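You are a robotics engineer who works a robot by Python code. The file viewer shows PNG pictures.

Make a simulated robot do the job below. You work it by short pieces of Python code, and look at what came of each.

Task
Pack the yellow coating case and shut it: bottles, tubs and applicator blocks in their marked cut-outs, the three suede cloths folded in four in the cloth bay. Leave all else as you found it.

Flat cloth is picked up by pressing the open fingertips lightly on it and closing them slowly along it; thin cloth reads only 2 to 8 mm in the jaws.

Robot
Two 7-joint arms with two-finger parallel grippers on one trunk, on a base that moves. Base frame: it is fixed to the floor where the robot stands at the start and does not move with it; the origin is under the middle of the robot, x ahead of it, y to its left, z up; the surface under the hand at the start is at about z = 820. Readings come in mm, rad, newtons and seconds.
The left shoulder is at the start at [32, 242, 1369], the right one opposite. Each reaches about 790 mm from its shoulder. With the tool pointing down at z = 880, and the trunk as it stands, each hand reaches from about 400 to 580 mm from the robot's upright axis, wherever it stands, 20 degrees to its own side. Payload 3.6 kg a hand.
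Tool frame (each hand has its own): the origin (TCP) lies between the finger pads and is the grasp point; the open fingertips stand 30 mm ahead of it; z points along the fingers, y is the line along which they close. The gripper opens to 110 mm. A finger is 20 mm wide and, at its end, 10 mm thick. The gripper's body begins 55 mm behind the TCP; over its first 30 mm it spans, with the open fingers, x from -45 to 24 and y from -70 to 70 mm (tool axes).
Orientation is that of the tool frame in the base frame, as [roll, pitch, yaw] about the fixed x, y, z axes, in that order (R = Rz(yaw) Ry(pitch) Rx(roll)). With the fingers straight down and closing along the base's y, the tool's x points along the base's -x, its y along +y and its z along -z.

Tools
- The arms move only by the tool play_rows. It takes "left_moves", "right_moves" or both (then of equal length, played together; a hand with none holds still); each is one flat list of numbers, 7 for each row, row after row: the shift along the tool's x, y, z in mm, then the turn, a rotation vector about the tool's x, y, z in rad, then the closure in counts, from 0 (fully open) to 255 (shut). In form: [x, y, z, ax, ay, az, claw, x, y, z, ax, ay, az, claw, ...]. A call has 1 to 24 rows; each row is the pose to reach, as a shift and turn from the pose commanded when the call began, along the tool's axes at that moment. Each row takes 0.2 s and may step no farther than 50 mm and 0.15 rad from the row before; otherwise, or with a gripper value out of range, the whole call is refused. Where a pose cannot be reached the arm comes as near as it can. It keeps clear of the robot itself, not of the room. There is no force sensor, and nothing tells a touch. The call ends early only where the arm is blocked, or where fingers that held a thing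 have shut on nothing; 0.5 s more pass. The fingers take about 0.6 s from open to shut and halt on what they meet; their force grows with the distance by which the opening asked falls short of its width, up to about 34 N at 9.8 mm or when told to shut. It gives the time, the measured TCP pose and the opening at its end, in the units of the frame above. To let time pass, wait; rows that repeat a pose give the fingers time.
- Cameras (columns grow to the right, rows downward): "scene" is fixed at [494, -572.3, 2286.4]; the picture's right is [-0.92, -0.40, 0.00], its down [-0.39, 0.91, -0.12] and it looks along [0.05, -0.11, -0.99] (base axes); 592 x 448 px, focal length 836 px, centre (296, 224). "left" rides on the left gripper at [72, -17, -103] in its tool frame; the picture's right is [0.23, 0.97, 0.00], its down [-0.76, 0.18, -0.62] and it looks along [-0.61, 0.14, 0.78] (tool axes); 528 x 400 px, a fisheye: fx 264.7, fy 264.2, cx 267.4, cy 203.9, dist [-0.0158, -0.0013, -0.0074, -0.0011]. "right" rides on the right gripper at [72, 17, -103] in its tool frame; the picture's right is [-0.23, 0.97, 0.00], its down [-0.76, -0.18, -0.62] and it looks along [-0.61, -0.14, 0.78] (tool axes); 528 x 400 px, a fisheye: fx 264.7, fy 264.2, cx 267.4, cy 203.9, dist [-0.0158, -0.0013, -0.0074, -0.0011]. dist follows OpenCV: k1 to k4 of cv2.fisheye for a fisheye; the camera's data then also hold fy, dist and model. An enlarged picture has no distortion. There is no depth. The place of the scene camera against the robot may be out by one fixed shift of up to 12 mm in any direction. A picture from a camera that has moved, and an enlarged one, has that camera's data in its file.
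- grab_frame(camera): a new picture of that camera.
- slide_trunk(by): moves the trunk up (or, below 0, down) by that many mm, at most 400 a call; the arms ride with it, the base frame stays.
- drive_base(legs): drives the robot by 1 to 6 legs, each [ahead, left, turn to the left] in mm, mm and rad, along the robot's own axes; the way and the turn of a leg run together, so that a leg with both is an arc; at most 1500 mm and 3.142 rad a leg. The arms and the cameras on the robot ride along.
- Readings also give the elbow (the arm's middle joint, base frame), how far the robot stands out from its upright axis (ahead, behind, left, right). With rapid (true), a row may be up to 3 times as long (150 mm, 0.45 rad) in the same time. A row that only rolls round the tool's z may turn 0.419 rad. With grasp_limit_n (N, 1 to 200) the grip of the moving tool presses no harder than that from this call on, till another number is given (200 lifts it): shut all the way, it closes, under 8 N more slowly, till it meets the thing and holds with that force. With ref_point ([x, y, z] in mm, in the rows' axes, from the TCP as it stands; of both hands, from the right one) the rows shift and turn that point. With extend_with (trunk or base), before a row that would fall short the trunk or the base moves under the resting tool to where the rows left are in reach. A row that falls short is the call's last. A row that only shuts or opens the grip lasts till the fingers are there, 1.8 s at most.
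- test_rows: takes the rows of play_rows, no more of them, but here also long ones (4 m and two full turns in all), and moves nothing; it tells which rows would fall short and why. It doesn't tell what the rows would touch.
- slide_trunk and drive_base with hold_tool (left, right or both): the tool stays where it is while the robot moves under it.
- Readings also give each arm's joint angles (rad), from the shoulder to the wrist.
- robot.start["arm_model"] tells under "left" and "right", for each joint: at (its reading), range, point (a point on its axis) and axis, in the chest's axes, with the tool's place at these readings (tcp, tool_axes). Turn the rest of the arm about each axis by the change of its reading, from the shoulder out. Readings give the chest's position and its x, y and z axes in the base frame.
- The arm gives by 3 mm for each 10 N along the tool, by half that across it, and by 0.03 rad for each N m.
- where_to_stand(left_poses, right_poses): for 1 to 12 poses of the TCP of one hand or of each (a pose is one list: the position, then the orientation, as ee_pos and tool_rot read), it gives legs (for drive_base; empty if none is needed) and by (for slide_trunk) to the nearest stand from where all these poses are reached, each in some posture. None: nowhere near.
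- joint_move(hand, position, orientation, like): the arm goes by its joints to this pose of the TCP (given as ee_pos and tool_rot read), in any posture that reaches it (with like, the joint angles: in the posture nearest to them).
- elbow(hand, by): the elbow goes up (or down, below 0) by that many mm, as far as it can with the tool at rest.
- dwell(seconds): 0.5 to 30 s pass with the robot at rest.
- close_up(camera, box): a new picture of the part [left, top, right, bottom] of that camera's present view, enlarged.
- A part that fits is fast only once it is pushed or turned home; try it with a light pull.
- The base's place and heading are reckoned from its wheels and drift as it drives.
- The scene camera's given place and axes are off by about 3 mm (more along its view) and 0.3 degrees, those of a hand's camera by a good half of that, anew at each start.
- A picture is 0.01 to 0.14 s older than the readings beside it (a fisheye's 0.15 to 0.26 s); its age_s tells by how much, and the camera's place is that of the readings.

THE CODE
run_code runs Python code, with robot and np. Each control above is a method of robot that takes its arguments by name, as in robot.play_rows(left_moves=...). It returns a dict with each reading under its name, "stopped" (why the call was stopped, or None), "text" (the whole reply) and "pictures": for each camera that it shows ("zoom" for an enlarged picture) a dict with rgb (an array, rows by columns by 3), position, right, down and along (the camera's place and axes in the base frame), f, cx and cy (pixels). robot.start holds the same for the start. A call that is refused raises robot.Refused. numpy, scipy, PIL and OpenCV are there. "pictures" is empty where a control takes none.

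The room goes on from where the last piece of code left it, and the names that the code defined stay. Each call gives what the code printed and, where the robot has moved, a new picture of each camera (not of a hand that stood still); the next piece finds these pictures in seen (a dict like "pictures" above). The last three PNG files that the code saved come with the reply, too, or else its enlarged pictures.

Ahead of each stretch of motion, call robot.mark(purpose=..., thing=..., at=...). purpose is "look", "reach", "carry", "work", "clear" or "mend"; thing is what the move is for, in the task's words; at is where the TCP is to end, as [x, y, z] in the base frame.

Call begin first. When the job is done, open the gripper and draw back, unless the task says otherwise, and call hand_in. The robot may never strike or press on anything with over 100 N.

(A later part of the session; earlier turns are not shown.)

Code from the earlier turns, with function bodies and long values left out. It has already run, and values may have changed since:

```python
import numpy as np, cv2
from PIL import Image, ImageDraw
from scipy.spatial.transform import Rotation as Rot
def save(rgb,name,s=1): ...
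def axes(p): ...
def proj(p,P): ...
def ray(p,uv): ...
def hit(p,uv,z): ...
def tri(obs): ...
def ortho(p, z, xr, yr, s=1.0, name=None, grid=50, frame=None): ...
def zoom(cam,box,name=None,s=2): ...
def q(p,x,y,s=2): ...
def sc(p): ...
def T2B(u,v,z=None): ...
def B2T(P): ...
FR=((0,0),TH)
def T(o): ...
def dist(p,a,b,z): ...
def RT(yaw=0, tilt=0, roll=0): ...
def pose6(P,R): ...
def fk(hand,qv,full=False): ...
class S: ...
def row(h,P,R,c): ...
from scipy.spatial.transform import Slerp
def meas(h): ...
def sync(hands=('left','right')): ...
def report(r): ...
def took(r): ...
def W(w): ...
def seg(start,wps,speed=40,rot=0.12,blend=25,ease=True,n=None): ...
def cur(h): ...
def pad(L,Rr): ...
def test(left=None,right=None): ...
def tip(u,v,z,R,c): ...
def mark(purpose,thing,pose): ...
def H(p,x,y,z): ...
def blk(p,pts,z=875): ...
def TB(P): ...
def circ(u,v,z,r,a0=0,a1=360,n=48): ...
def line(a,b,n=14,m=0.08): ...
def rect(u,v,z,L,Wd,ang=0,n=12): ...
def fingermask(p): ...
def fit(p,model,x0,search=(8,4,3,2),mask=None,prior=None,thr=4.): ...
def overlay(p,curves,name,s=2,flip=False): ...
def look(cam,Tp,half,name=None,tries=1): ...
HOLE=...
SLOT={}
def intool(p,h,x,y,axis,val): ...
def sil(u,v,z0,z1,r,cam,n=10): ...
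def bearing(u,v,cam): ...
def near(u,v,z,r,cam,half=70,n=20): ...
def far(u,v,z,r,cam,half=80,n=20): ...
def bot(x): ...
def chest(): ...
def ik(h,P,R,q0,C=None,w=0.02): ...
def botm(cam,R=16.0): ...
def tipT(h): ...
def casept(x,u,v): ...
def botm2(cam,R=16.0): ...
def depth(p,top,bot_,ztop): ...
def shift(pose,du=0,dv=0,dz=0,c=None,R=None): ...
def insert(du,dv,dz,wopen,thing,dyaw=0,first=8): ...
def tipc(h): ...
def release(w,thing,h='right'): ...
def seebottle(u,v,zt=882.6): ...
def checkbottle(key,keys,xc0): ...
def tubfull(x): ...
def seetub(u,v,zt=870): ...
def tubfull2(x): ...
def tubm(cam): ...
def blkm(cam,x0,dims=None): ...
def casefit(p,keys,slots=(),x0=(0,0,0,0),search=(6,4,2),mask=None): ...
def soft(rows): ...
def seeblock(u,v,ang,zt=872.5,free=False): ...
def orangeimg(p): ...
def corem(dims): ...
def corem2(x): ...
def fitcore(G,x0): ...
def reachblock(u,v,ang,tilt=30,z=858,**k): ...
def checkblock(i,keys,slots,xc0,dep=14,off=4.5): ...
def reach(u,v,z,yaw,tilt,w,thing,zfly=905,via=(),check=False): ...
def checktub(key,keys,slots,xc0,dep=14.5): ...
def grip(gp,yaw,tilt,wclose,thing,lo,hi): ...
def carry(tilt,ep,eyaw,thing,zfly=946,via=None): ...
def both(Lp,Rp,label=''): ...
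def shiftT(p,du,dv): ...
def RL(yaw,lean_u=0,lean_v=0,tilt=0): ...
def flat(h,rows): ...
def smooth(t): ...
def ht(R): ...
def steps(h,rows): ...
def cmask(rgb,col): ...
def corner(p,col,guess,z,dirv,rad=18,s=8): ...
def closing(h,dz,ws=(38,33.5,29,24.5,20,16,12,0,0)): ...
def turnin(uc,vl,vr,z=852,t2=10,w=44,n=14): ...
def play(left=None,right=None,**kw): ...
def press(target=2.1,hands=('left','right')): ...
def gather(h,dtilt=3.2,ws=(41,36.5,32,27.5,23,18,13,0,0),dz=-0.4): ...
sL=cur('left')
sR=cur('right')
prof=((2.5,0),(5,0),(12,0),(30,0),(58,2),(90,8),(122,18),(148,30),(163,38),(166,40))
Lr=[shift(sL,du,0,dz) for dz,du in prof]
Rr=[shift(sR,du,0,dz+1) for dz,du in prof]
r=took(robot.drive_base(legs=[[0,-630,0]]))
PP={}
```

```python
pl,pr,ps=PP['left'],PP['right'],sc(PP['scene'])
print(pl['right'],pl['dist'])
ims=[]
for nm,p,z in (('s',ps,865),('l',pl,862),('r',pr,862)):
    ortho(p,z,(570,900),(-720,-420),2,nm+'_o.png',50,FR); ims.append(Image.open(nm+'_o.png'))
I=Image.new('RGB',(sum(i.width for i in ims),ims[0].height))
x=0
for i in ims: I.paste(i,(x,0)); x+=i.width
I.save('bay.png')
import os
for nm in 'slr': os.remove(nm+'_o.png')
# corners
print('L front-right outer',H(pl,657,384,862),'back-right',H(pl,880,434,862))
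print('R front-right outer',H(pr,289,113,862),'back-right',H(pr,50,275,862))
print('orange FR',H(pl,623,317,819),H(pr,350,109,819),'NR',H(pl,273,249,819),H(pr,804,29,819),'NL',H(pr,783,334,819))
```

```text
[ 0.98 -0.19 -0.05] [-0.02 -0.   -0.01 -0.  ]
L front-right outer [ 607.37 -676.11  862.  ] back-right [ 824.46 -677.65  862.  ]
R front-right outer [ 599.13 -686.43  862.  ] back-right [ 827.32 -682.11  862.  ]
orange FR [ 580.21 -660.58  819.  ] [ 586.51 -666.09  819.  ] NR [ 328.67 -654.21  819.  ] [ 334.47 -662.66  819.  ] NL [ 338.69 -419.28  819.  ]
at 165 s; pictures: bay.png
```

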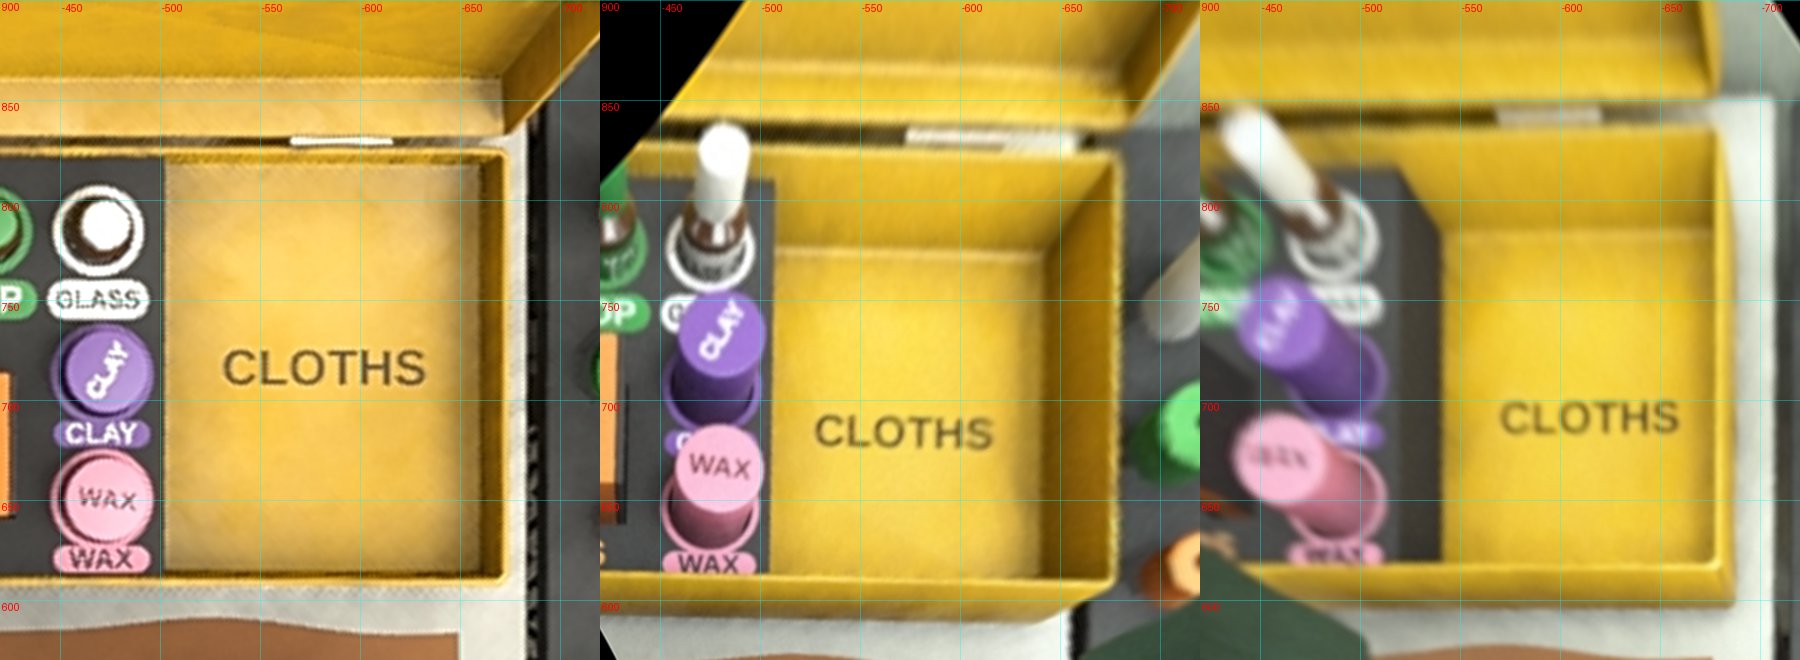

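```python
def carry_in(ul,vl,ur,vr,z=962,zm=1000,lean=25,n=10):
    out={}
    for h,yaw,ue,ve in (('left',270,ul,vl),('right',90,ur,vr)):
        t0=tipc(h); R0_=cur(h)[1]; R1=RL(yaw,lean,0,13); sl=Slerp([0,1],Rot.from_matrix([R0_,R1])); rows=[]
        for i in range(1,n+1):
            f=i/n; g=0.55*smooth(f)+0.45*f if i<n else 1.0
            g=np.interp(f,[0,.1,.2,.8,.9,1],[0,.06,.175,.87,.965,1])
            zz=np.interp(g,[0,.25,.55,.75,1],[t0[2],zm-2,zm,zm-12,z])
            rows.append(tip(t0[0]+(ue-t0[0])*g,t0[1]+(ve-t0[1])*smooth(f),zz,sl(g).as_matrix(),255))
        out[h]=soft(rows)
    return out['left'],out['right']
A,B=carry_in(773,-544,780,-637)
print(steps('left',A),steps('right',B))
if test(A,B):
    mark('carry','blue cloth',tip(668,-590,834,RL(90,25,0,13),255)); r=play(A,B)
```

```text
(np.float64(32.8), 0.051) (np.float64(33.3), 0.051)
test 11 rows: every row is in reach
t 167.6 stopped: None
  left T [ 760.76 -537.09  988.1 ] tip [ 773.12 -543.86  961.61] w 2.5 elbow [ 474.14 -305.25 1087.  ] q [1.7, 0.23, -1.2, 1.11, -2.48, 1.65, 1.86]
  right T [ 767.9 -643.8  988.8] tip [ 780.18 -636.96  962.29] w 4.0 elbow [ 469.12 -858.22 1081.1 ] q [1.67, 0.16, -1.11, 1.02, 1.61, -1.68, -0.37]
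    left err T [ 0.12  0.16 -0.39] rot deg T [-0.04 -0.01 -0.02]
    right err T [ 0.26 -0.05  0.31] rot deg T [0.09 0.11 0.23]
at 168 s; pictures: scene, right, left
```

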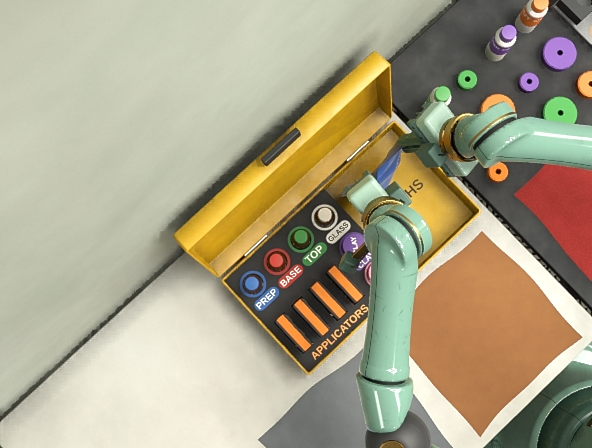

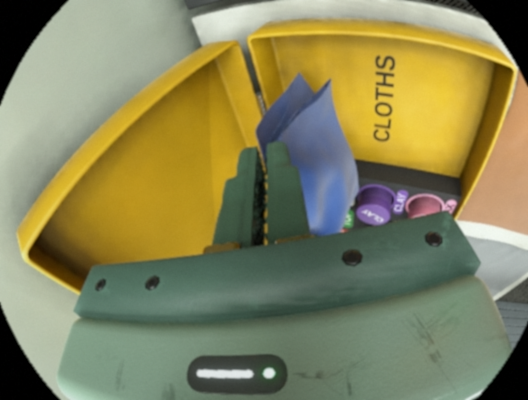

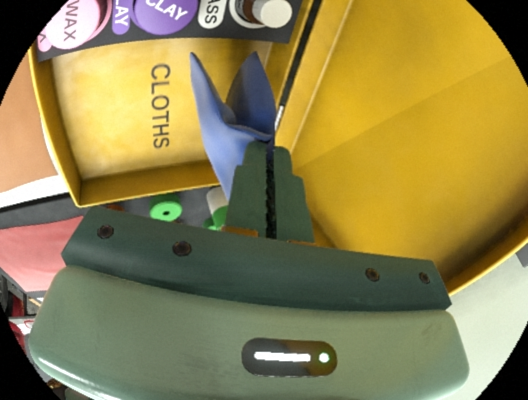

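```python
zl=zoom('left',[140,10,380,250],'zl.png'); zr=zoom('right',[190,30,430,270],'zr.png'); zs=sc(zoom('scene',[330,100,470,240],'zs.png'))
print(zl['rgb'].shape,zs['rgb'].shape)
```

```text
(528, 528, 3) (448, 592, 3)
at 169 s; pictures: zl.png, zr.png, zs.png
```

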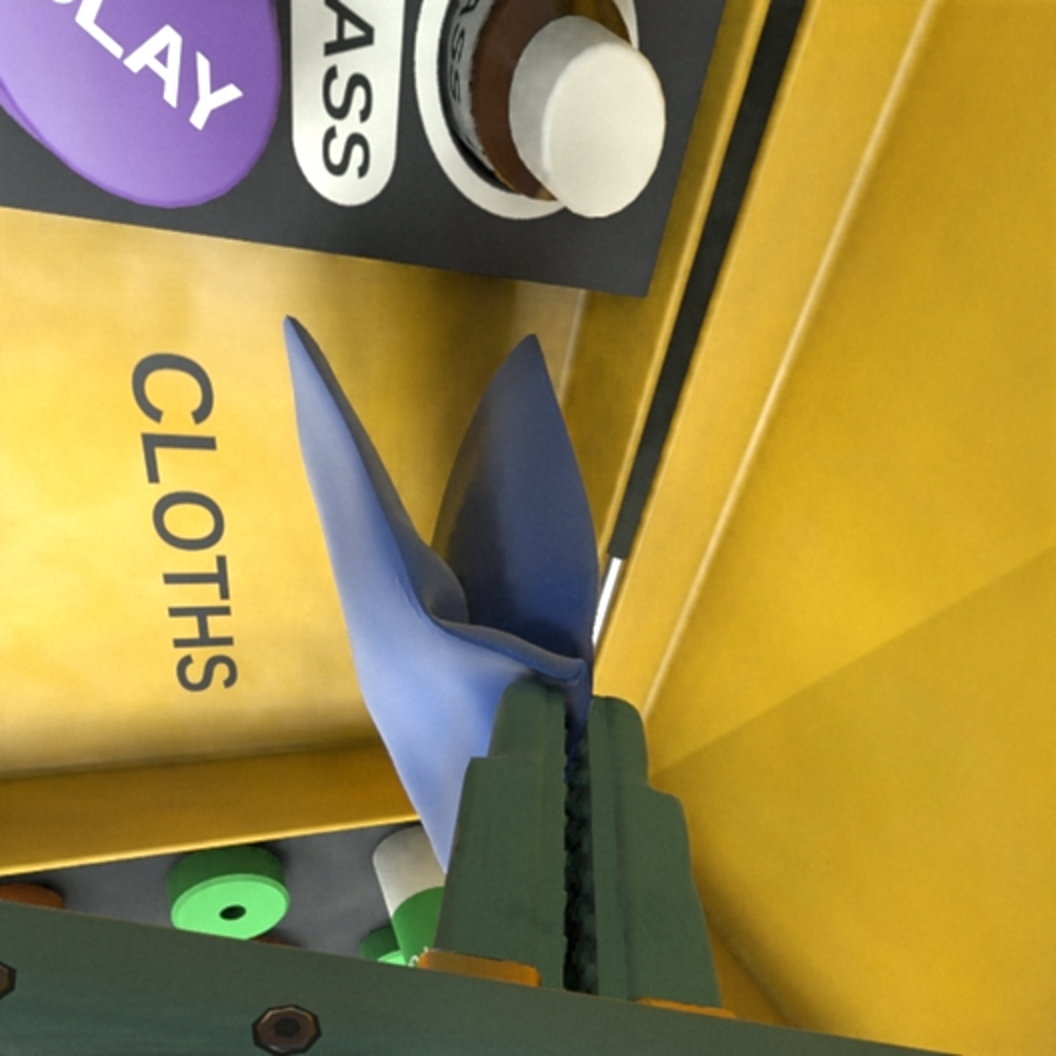

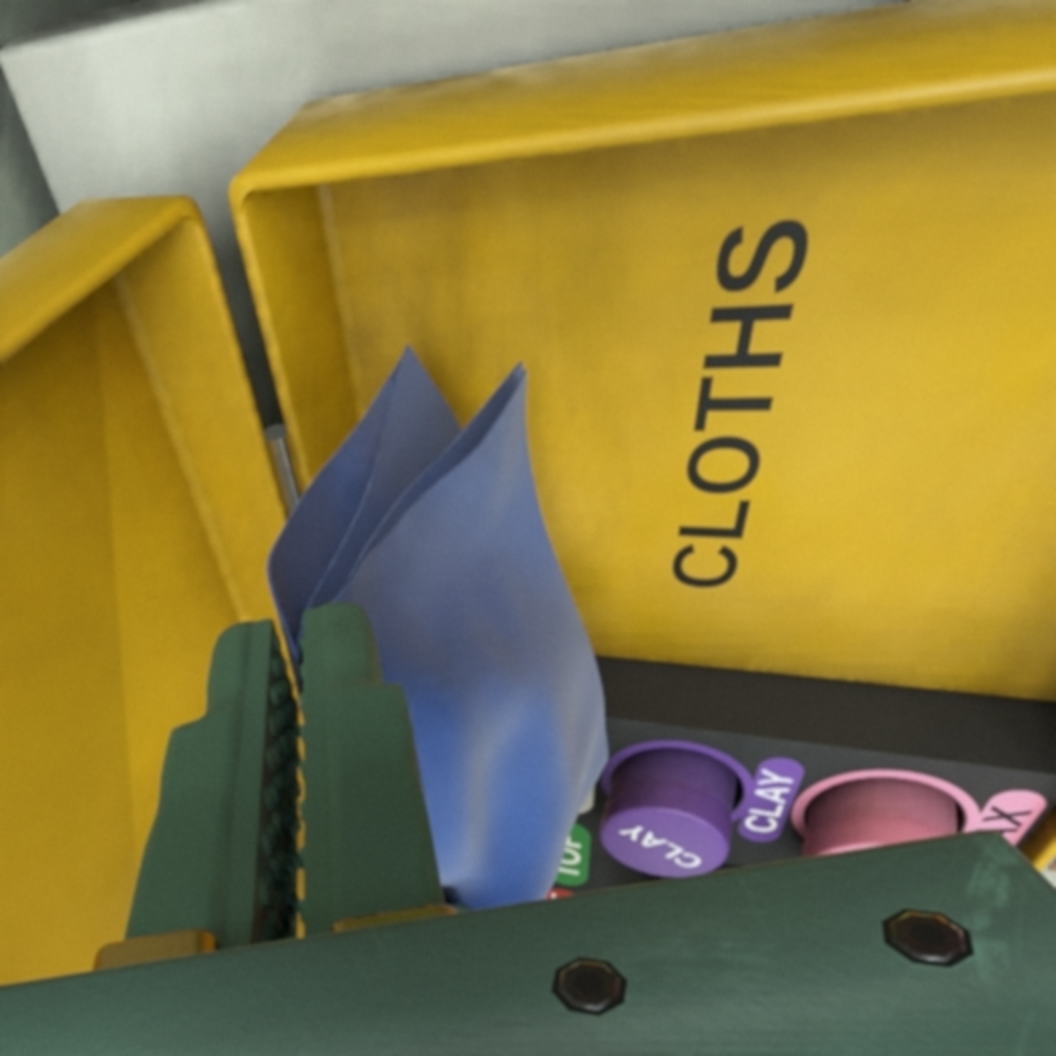

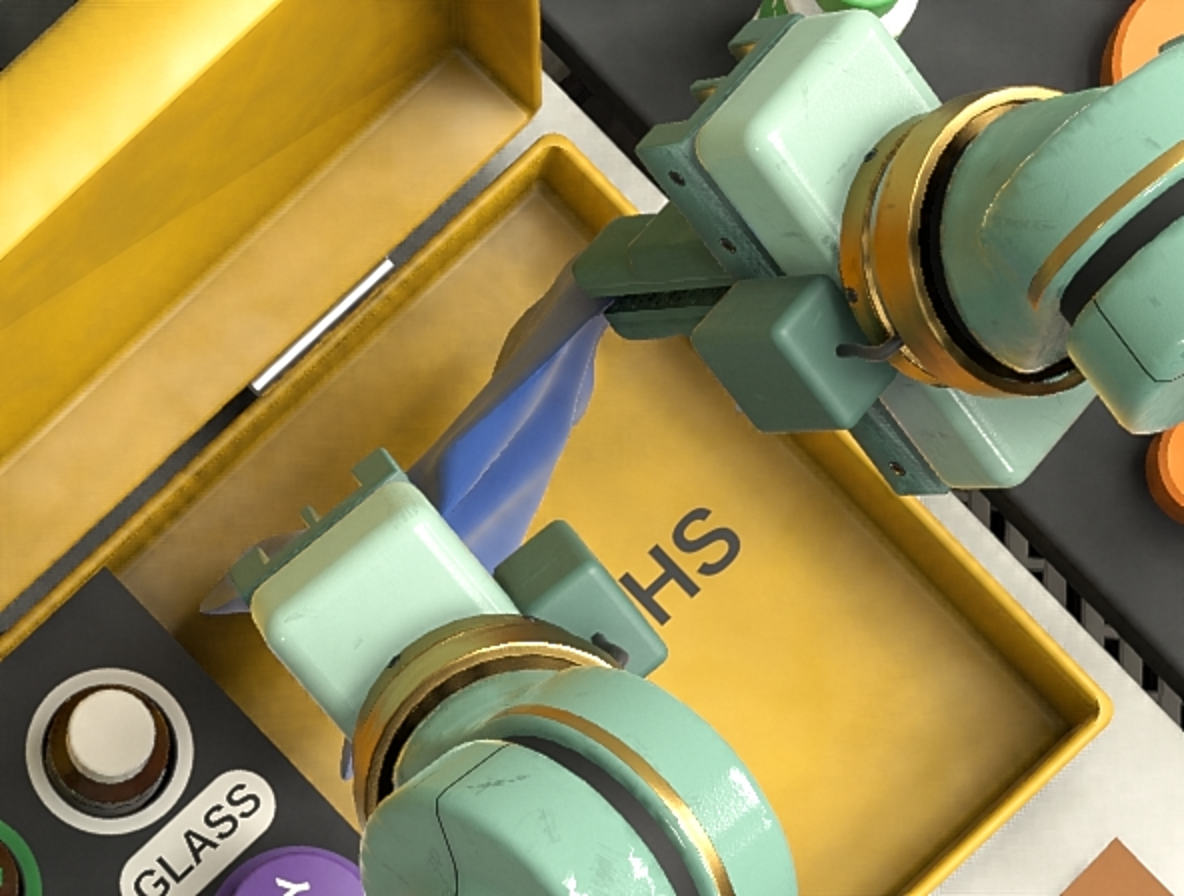

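```python
print('near L',T([q(zl,288,316),q(zs,346,778)])); print('far L',T([q(zl,533,335),q(zs,201,610)]))
for nm,xy in (('farR',(408,346)),('nearR',(521,363))):
    print(nm,[H(zr,*xy,z) for z in (835,845,855)])
print('floor text', T([q(zl,228,690),q(zs,738,545)]), T([q(zl,178,690),q(zs,712,510)]))
print('floor corner',T([q(zr,322,188),q(zs,541,182)]))
print('tips',tipT('left'),tipT('right'))
print('left kink',[H(zl,425,610,z) for z in (930,940,950,960)])
```

```text
near L (array([ 735.84, -505.17,  893.36]), array([1.9, 1.9]))
far L (array([ 794.4 , -512.97,  867.15]), array([0.2, 0.2]))
farR [array([ 802.13, -630.28,  835.  ]), array([ 798.33, -635.12,  845.  ]), array([ 794.53, -639.96,  855.  ])]
nearR [array([ 771.77, -624.67,  835.  ]), array([ 769.33, -629.77,  845.  ]), array([ 766.9 , -634.86,  855.  ])]
floor text (array([ 717.28, -637.01,  832.85]), array([8.1, 8.1])) (array([ 716.02, -640.74,  826.08]), array([5.2, 5.2]))
floor corner (array([ 819.49, -668.56,  834.24]), array([0., 0.]))
tips [ 773.12 -543.86  961.61] [ 780.18 -636.96  962.29]
left kink [array([ 753.89, -537.19,  930.  ]), array([ 750.34, -529.8 ,  940.  ]), array([ 746.8 , -522.42,  950.  ]), array([ 743.26, -515.03,  960.  ])]
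at 169 s; pictures: none, as the robot has not moved
```

```python
def bayrows(prof,v0l,v0r,dur=7):
    A=[tip(u,v0l+dv,z,RL(270,ln,0,13),c) for u,dv,z,ln,c in prof]
    B=[tip(u+dur,v0r+dv,z,RL(90,ln,0,13),c) for u,dv,z,ln,c in prof]
    return A,B
prof=[(779,-4,958,25,255),(786,-10,949,25,255),(784,-12,937,25,255),(774,-12,923,25,255),(760,-12,909,25,255),(744,-11,895,25,255),(729,-10,883,25,255),(720,-9,876,25,255),(718,-9,874.5,25,255)]
A,B=bayrows(prof,-544,-637)
if test(A,B): r=play(A,B)
zl=zoom('left',[140,10,400,270],'zl.png'); zr=zoom('right',[130,10,400,280],'zr.png'); zs=sc(zoom('scene',[340,110,480,250],'zs.png'))
```

```text
test 9 rows: every row is in reach
t 171.1 stopped: None
  left T [ 705.82 -546.91  900.8 ] tip [ 718.1  -553.63  874.27] w 2.5 elbow [ 459.03 -270.5  1034.9 ] q [1.53, 0.35, -1.29, 1.43, -2.55, 1.55, 2.12]
  right T [ 712.89 -653.21  900.6 ] tip [ 725.2  -646.24  874.14] w 4.0 elbow [ 446.61 -911.52 1018.  ] q [1.46, 0.34, -1.17, 1.41, 1.47, -1.6, -0.2]
    left err T [ 0.18 -0.66 -0.19] rot deg T [ 0.09  0.15 -0.05]
    right err T [ 0.25 -0.46 -0.39] rot deg T [0.33 0.02 0.32]
at 171 s; pictures: scene, right, left, zl.png, zr.png, zs.png
```

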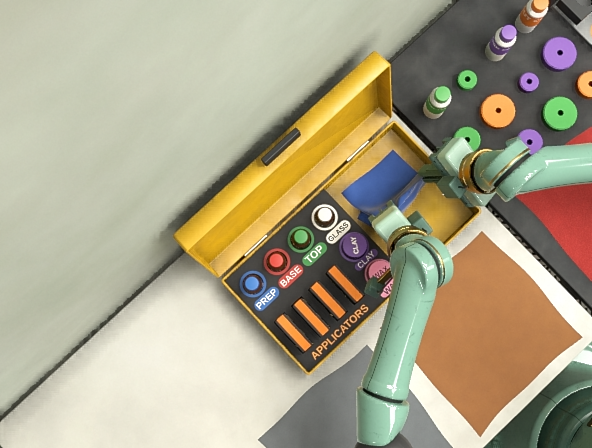

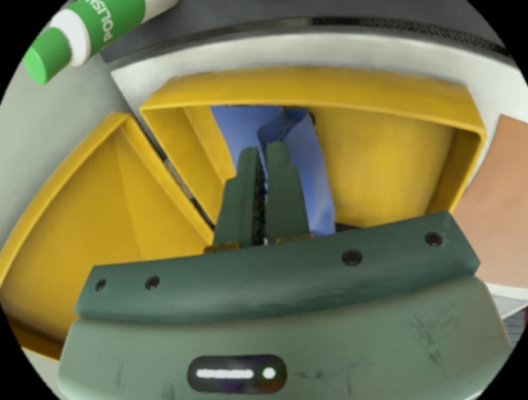

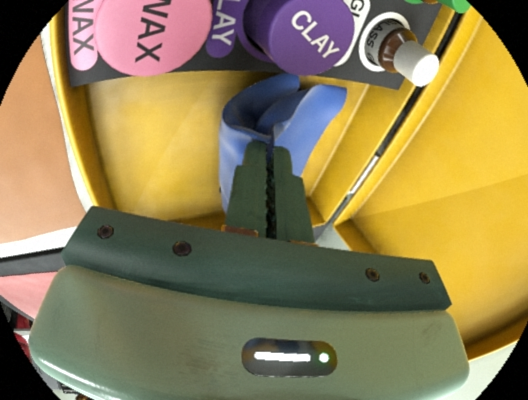

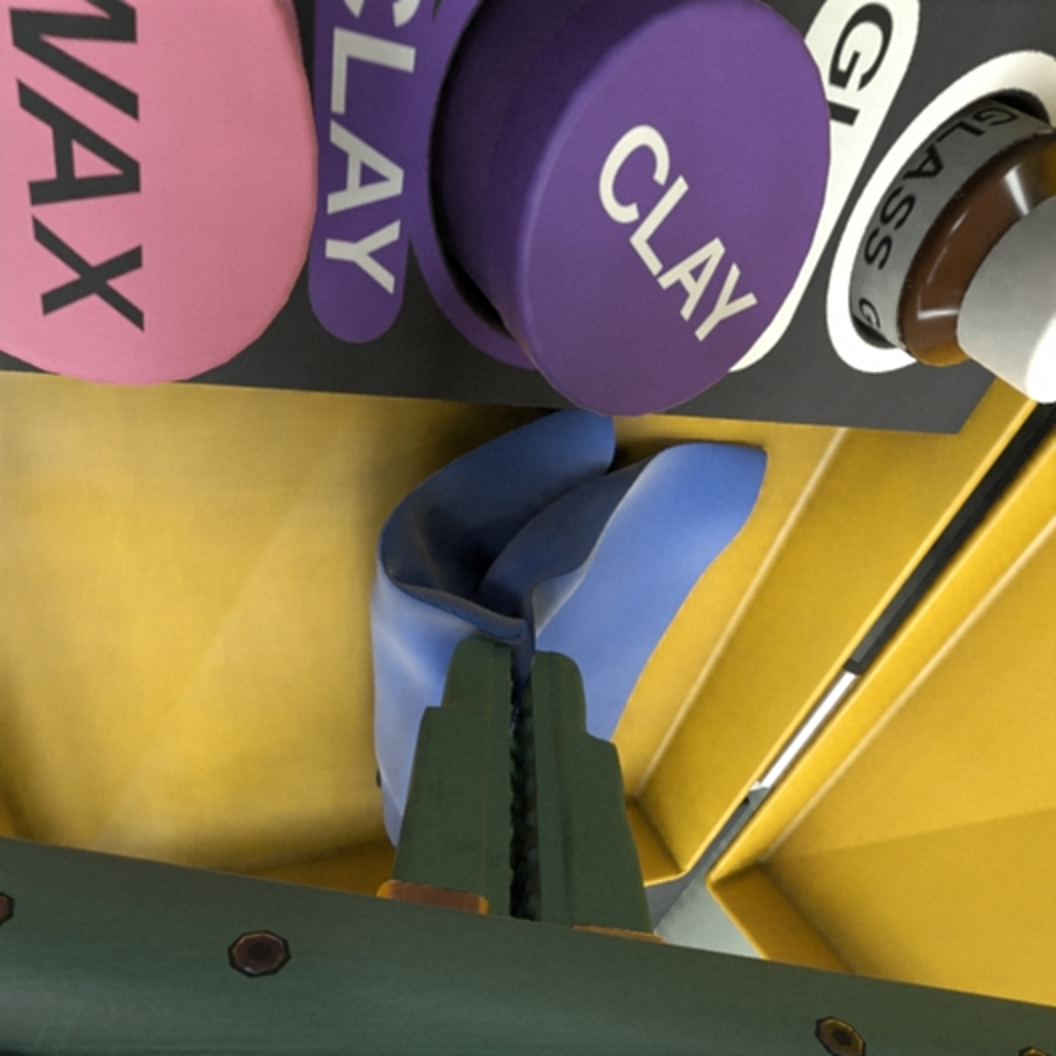

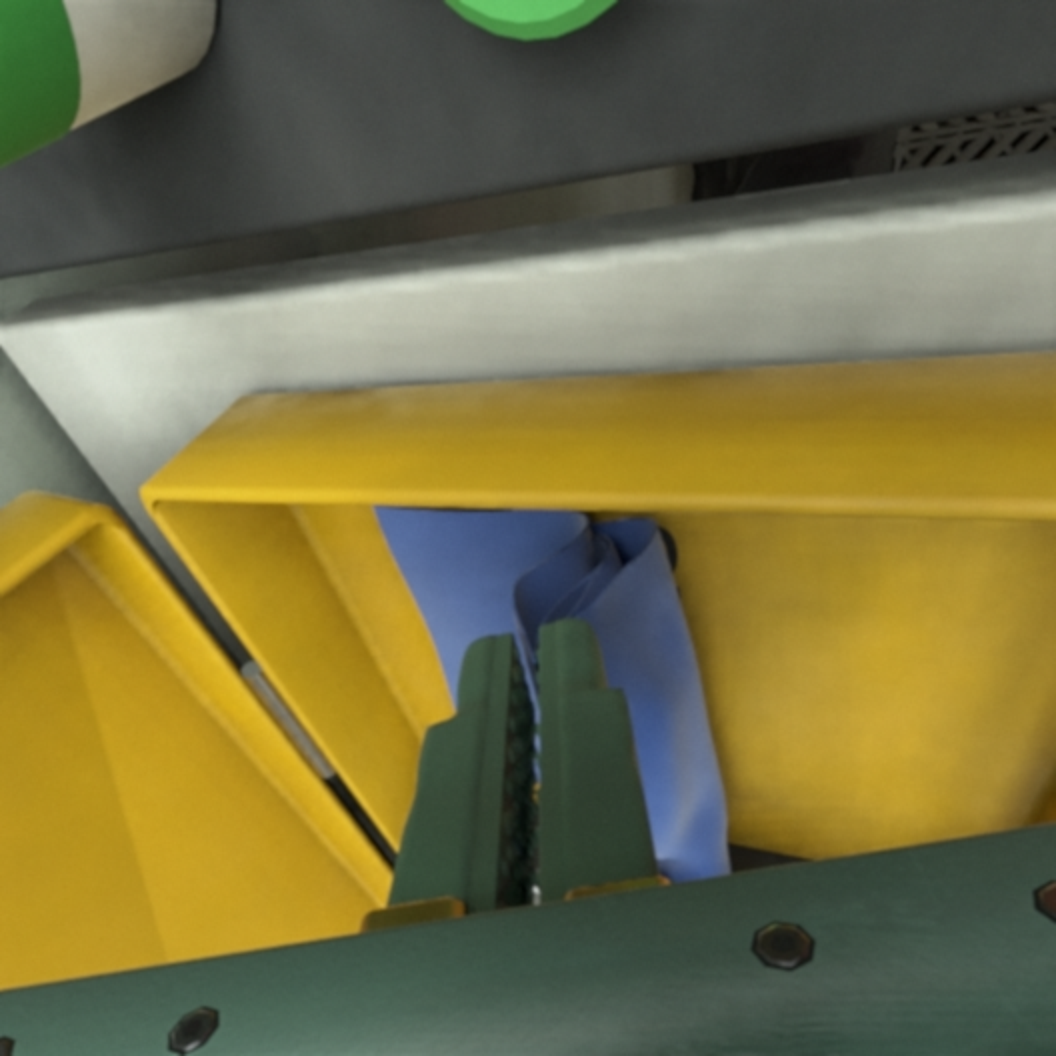

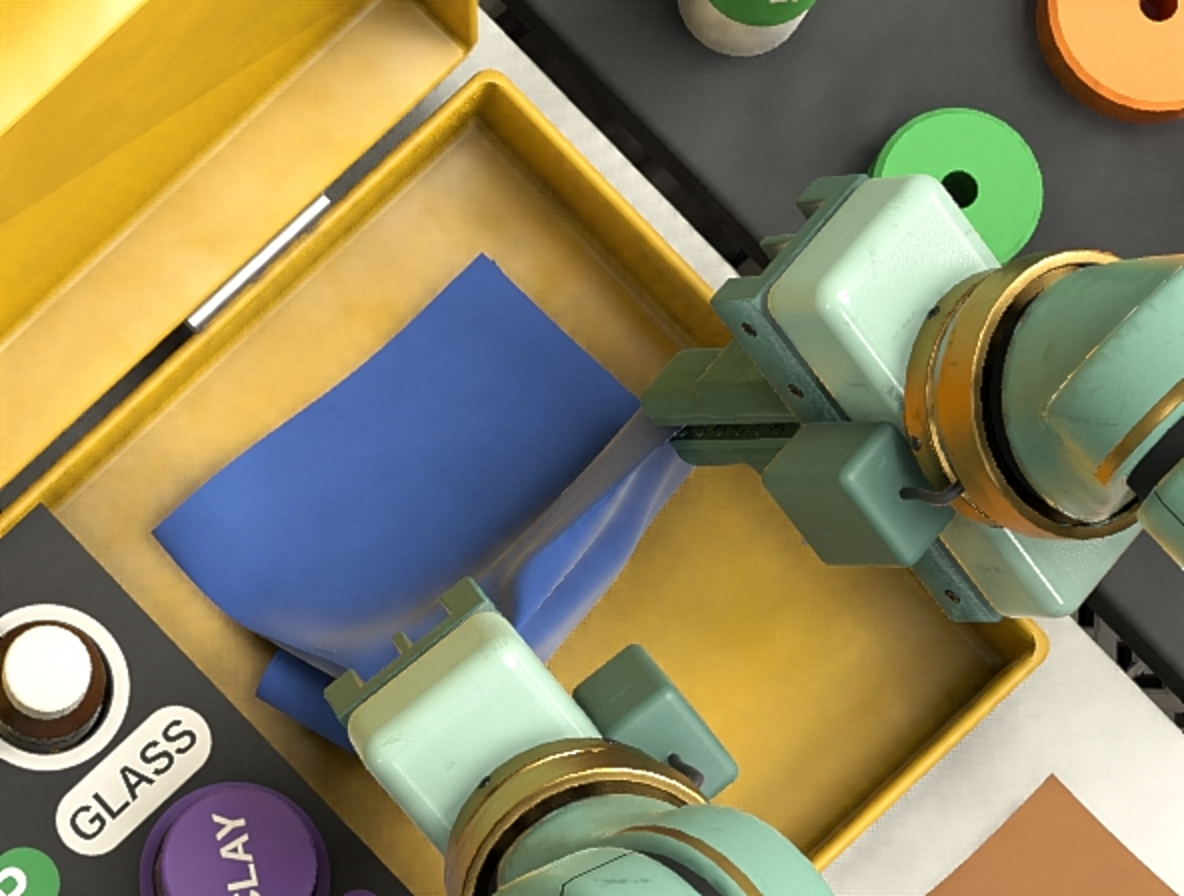

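```python
for nm,xy in (('upL',(153,533)),('upR',(484,254)),('underL',(257,694)),('underL2',(279,652))): print(nm,H(zs,*xy,828))
print('L cam: up',H(zl,765,450,826),'under',H(zl,610,415,826),H(zl,612,465,826))
print('tri up',T([q(zl,765,450),q(zs,153,533)]))
print('R cam near fold',[H(zr,655,522,z) for z in (826,835,845)])
print('kink',[H(zl,385,560,z) for z in (835,845,855,865)])
print('floor corner', H(zs,478,118,826), H(zl,638,798,824), T([q(zs,478,118),q(zl,638,798)]))
```

```text
upL [ 797.07 -524.01  828.  ]
upR [ 791.02 -644.83  828.  ]
underL [ 745.11 -514.06  828.  ]
underL2 [ 749.39 -526.5   828.  ]
L cam: up [ 799.85 -527.26  826.  ] under [ 752.19 -520.63  826.  ] [ 756.89 -531.88  826.  ]
tri up (array([ 796.64, -524.63,  829.43]), array([0.9, 0.9]))
R cam near fold [array([ 714.51, -649.49,  826.  ]), array([ 711.26, -655.65,  835.  ]), array([ 707.64, -662.48,  845.  ])]
kink [array([ 701.7 , -548.94,  835.  ]), array([ 698.21, -541.84,  845.  ]), array([ 694.73, -534.73,  855.  ]), array([ 691.25, -527.63,  865.  ])]
floor corner [ 820.06 -670.8   826.  ] [ 823.68 -674.68  824.  ] (array([ 820.15, -670.42,  826.93]), array([0.2, 0.2]))
at 171 s; pictures: none, as the robot has not moved
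```

```python
prof=[(708,-8,872,25,255),(691,-7,867,23,255),(674,-5,860,20,255),(660,-4,851,16,255),(651,-3,843,13,255),(648,-3,838,11,255),(648,-3,836.5,11,255)]
A,B=bayrows(prof,-544,-637)
if test(A,B): r=play(A,B)
zl=zoom('left',[140,0,420,270],'zl.png'); zr=zoom('right',[110,10,400,280],'zr.png'); zs=sc(zoom('scene',[340,120,480,260],'zs.png'))
```

```text
test 7 rows: every row is in reach
t 172.9 stopped: None
  left T [ 642.38 -539.93  866.5 ] tip [ 648.01 -546.66  837.81] w 2.5 elbow [ 450.77 -254.24 1021.  ] q [1.48, 0.4, -1.31, 1.54, -2.45, 1.69, 2.14]
  right T [ 649.52 -646.64  865.5 ] tip [ 655.08 -639.88  836.81] w 4.0 elbow [ 442.09 -918.93 1008.8 ] q [1.43, 0.36, -1.22, 1.49, 1.71, -1.74, -0.04]
    left err T [-0.05  0.32  1.31] rot deg T [ 0.03 -0.1   0.04]
    right err T [0.09 0.11 0.31] rot deg T [-0.04 -0.04  0.27]
at 173 s; pictures: scene, right, left, zl.png, zr.png, zs.png
```

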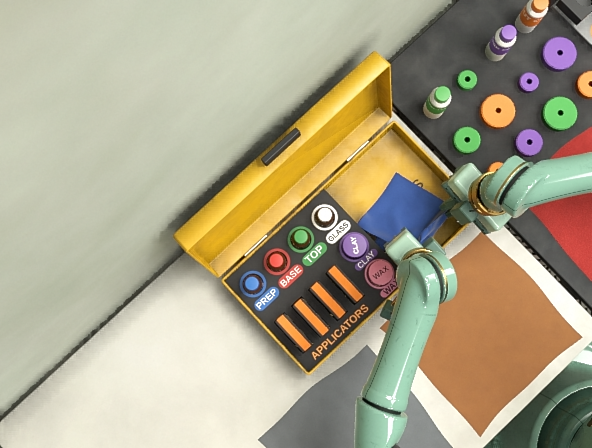

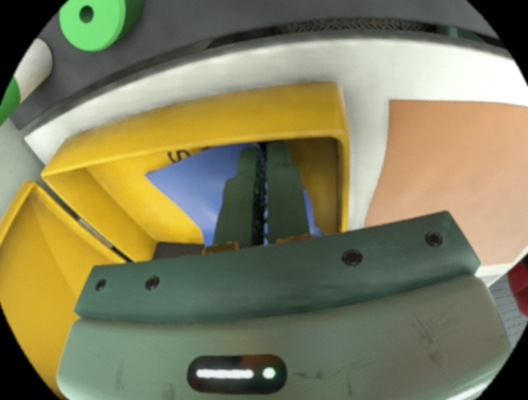

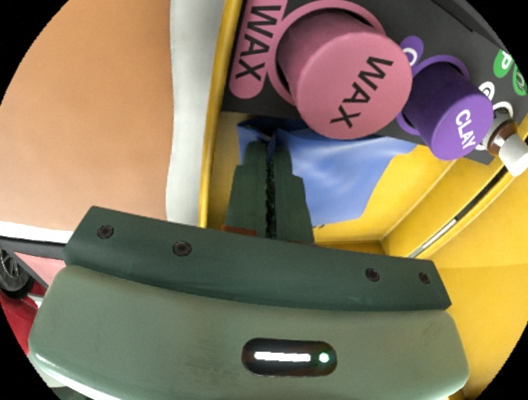

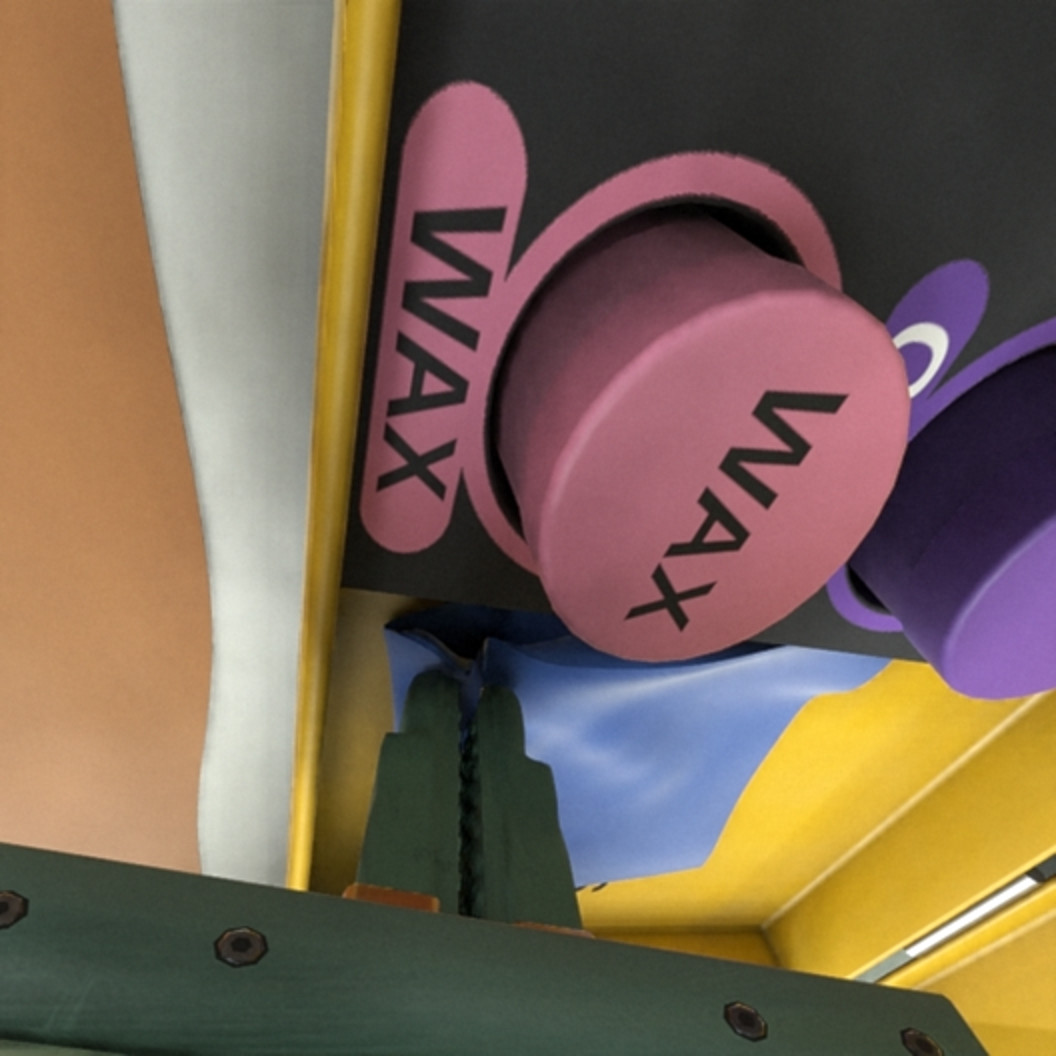

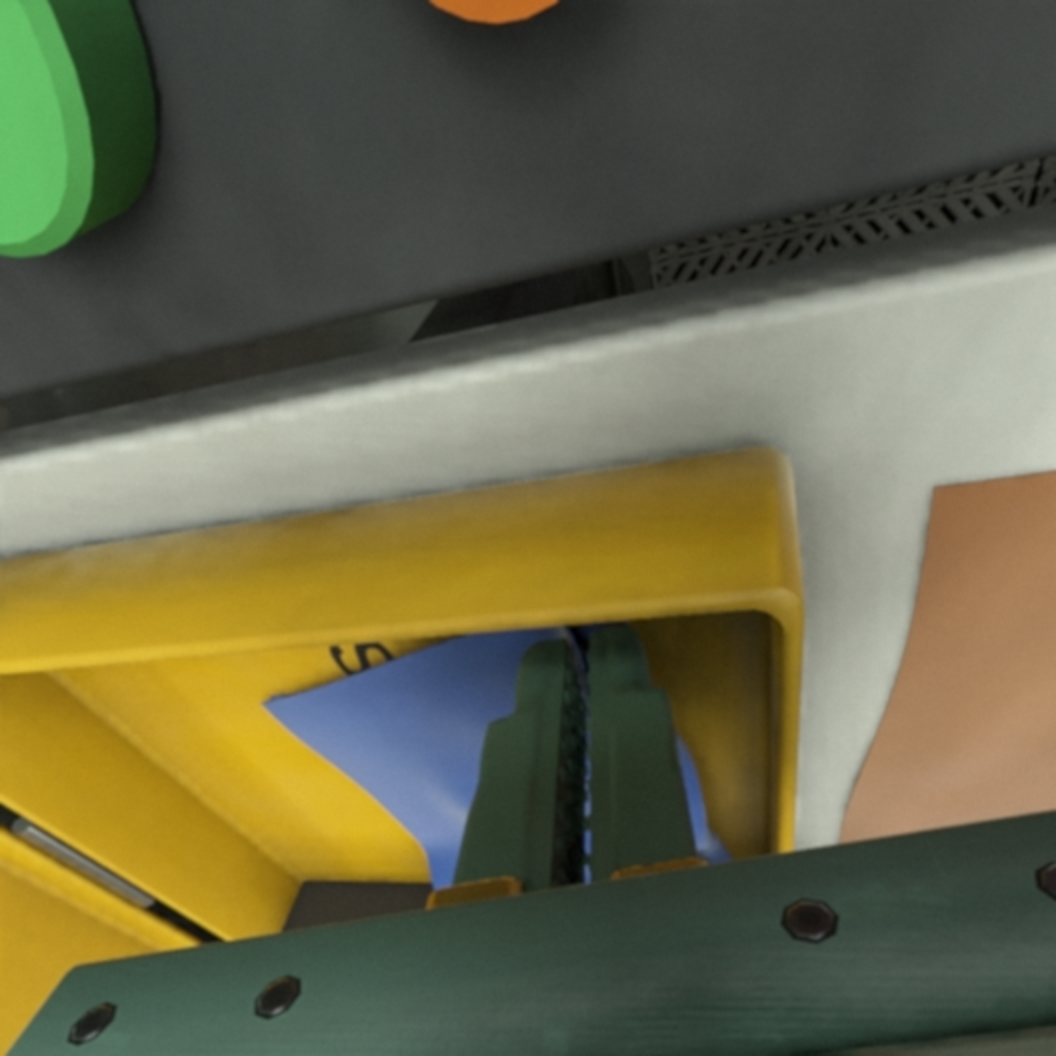

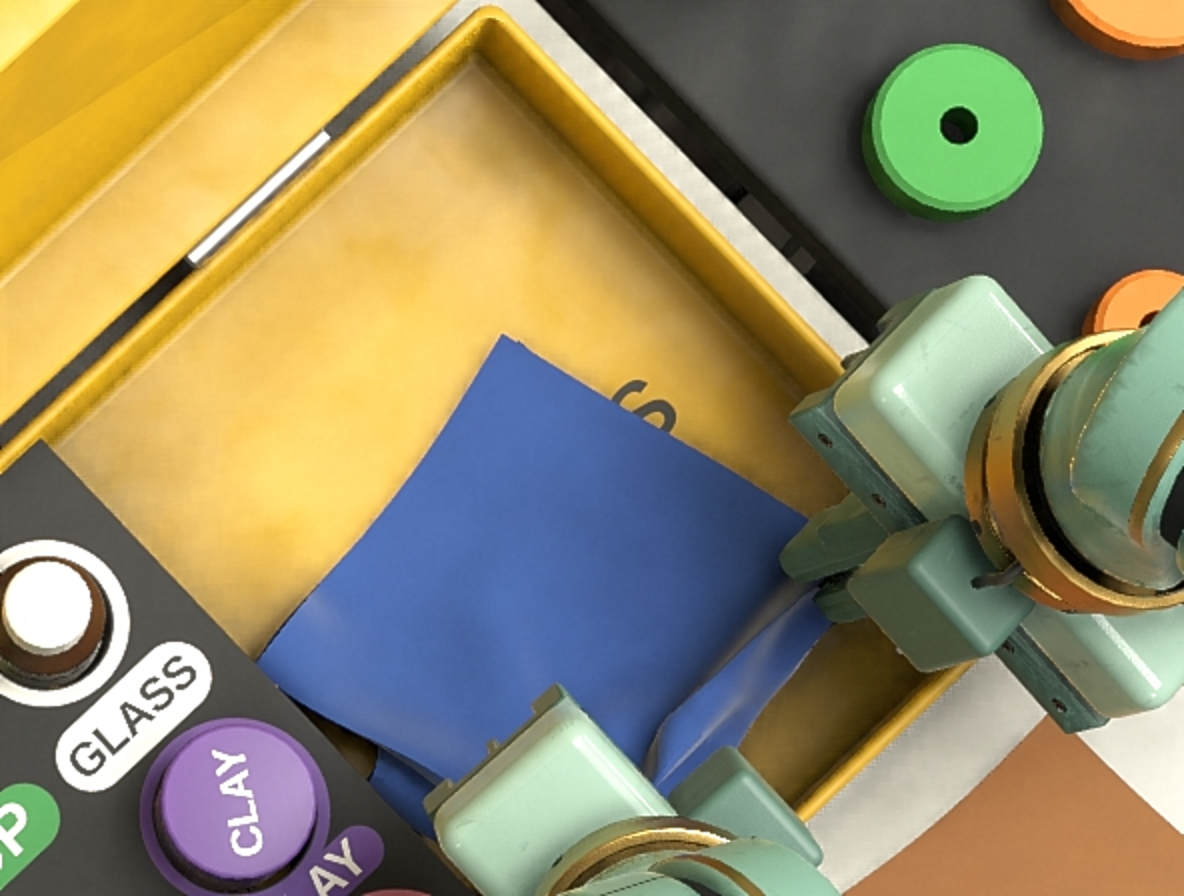

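```python
for nm,xy in (('upL',(257,660)),('upR',(503,334)),('underL',(369,780)),('upR near',(806,515))): print(nm,H(zs,*xy,830))
z1=look('scene',(690,-520,830),26,'z1.png')
z2=look('left',(650,-525,838),50,'z2.png')
z3=look('right',(660,-620,835),70,'z3.png')
```

```text
upL [ 739.04 -508.07  830.  ]
upR [ 758.17 -620.15  830.  ]
underL [ 694.19 -507.61  830.  ]
upR near [ 664.85 -645.9   830.  ]
at 173 s; pictures: z1.png, z2.png, z3.png
```

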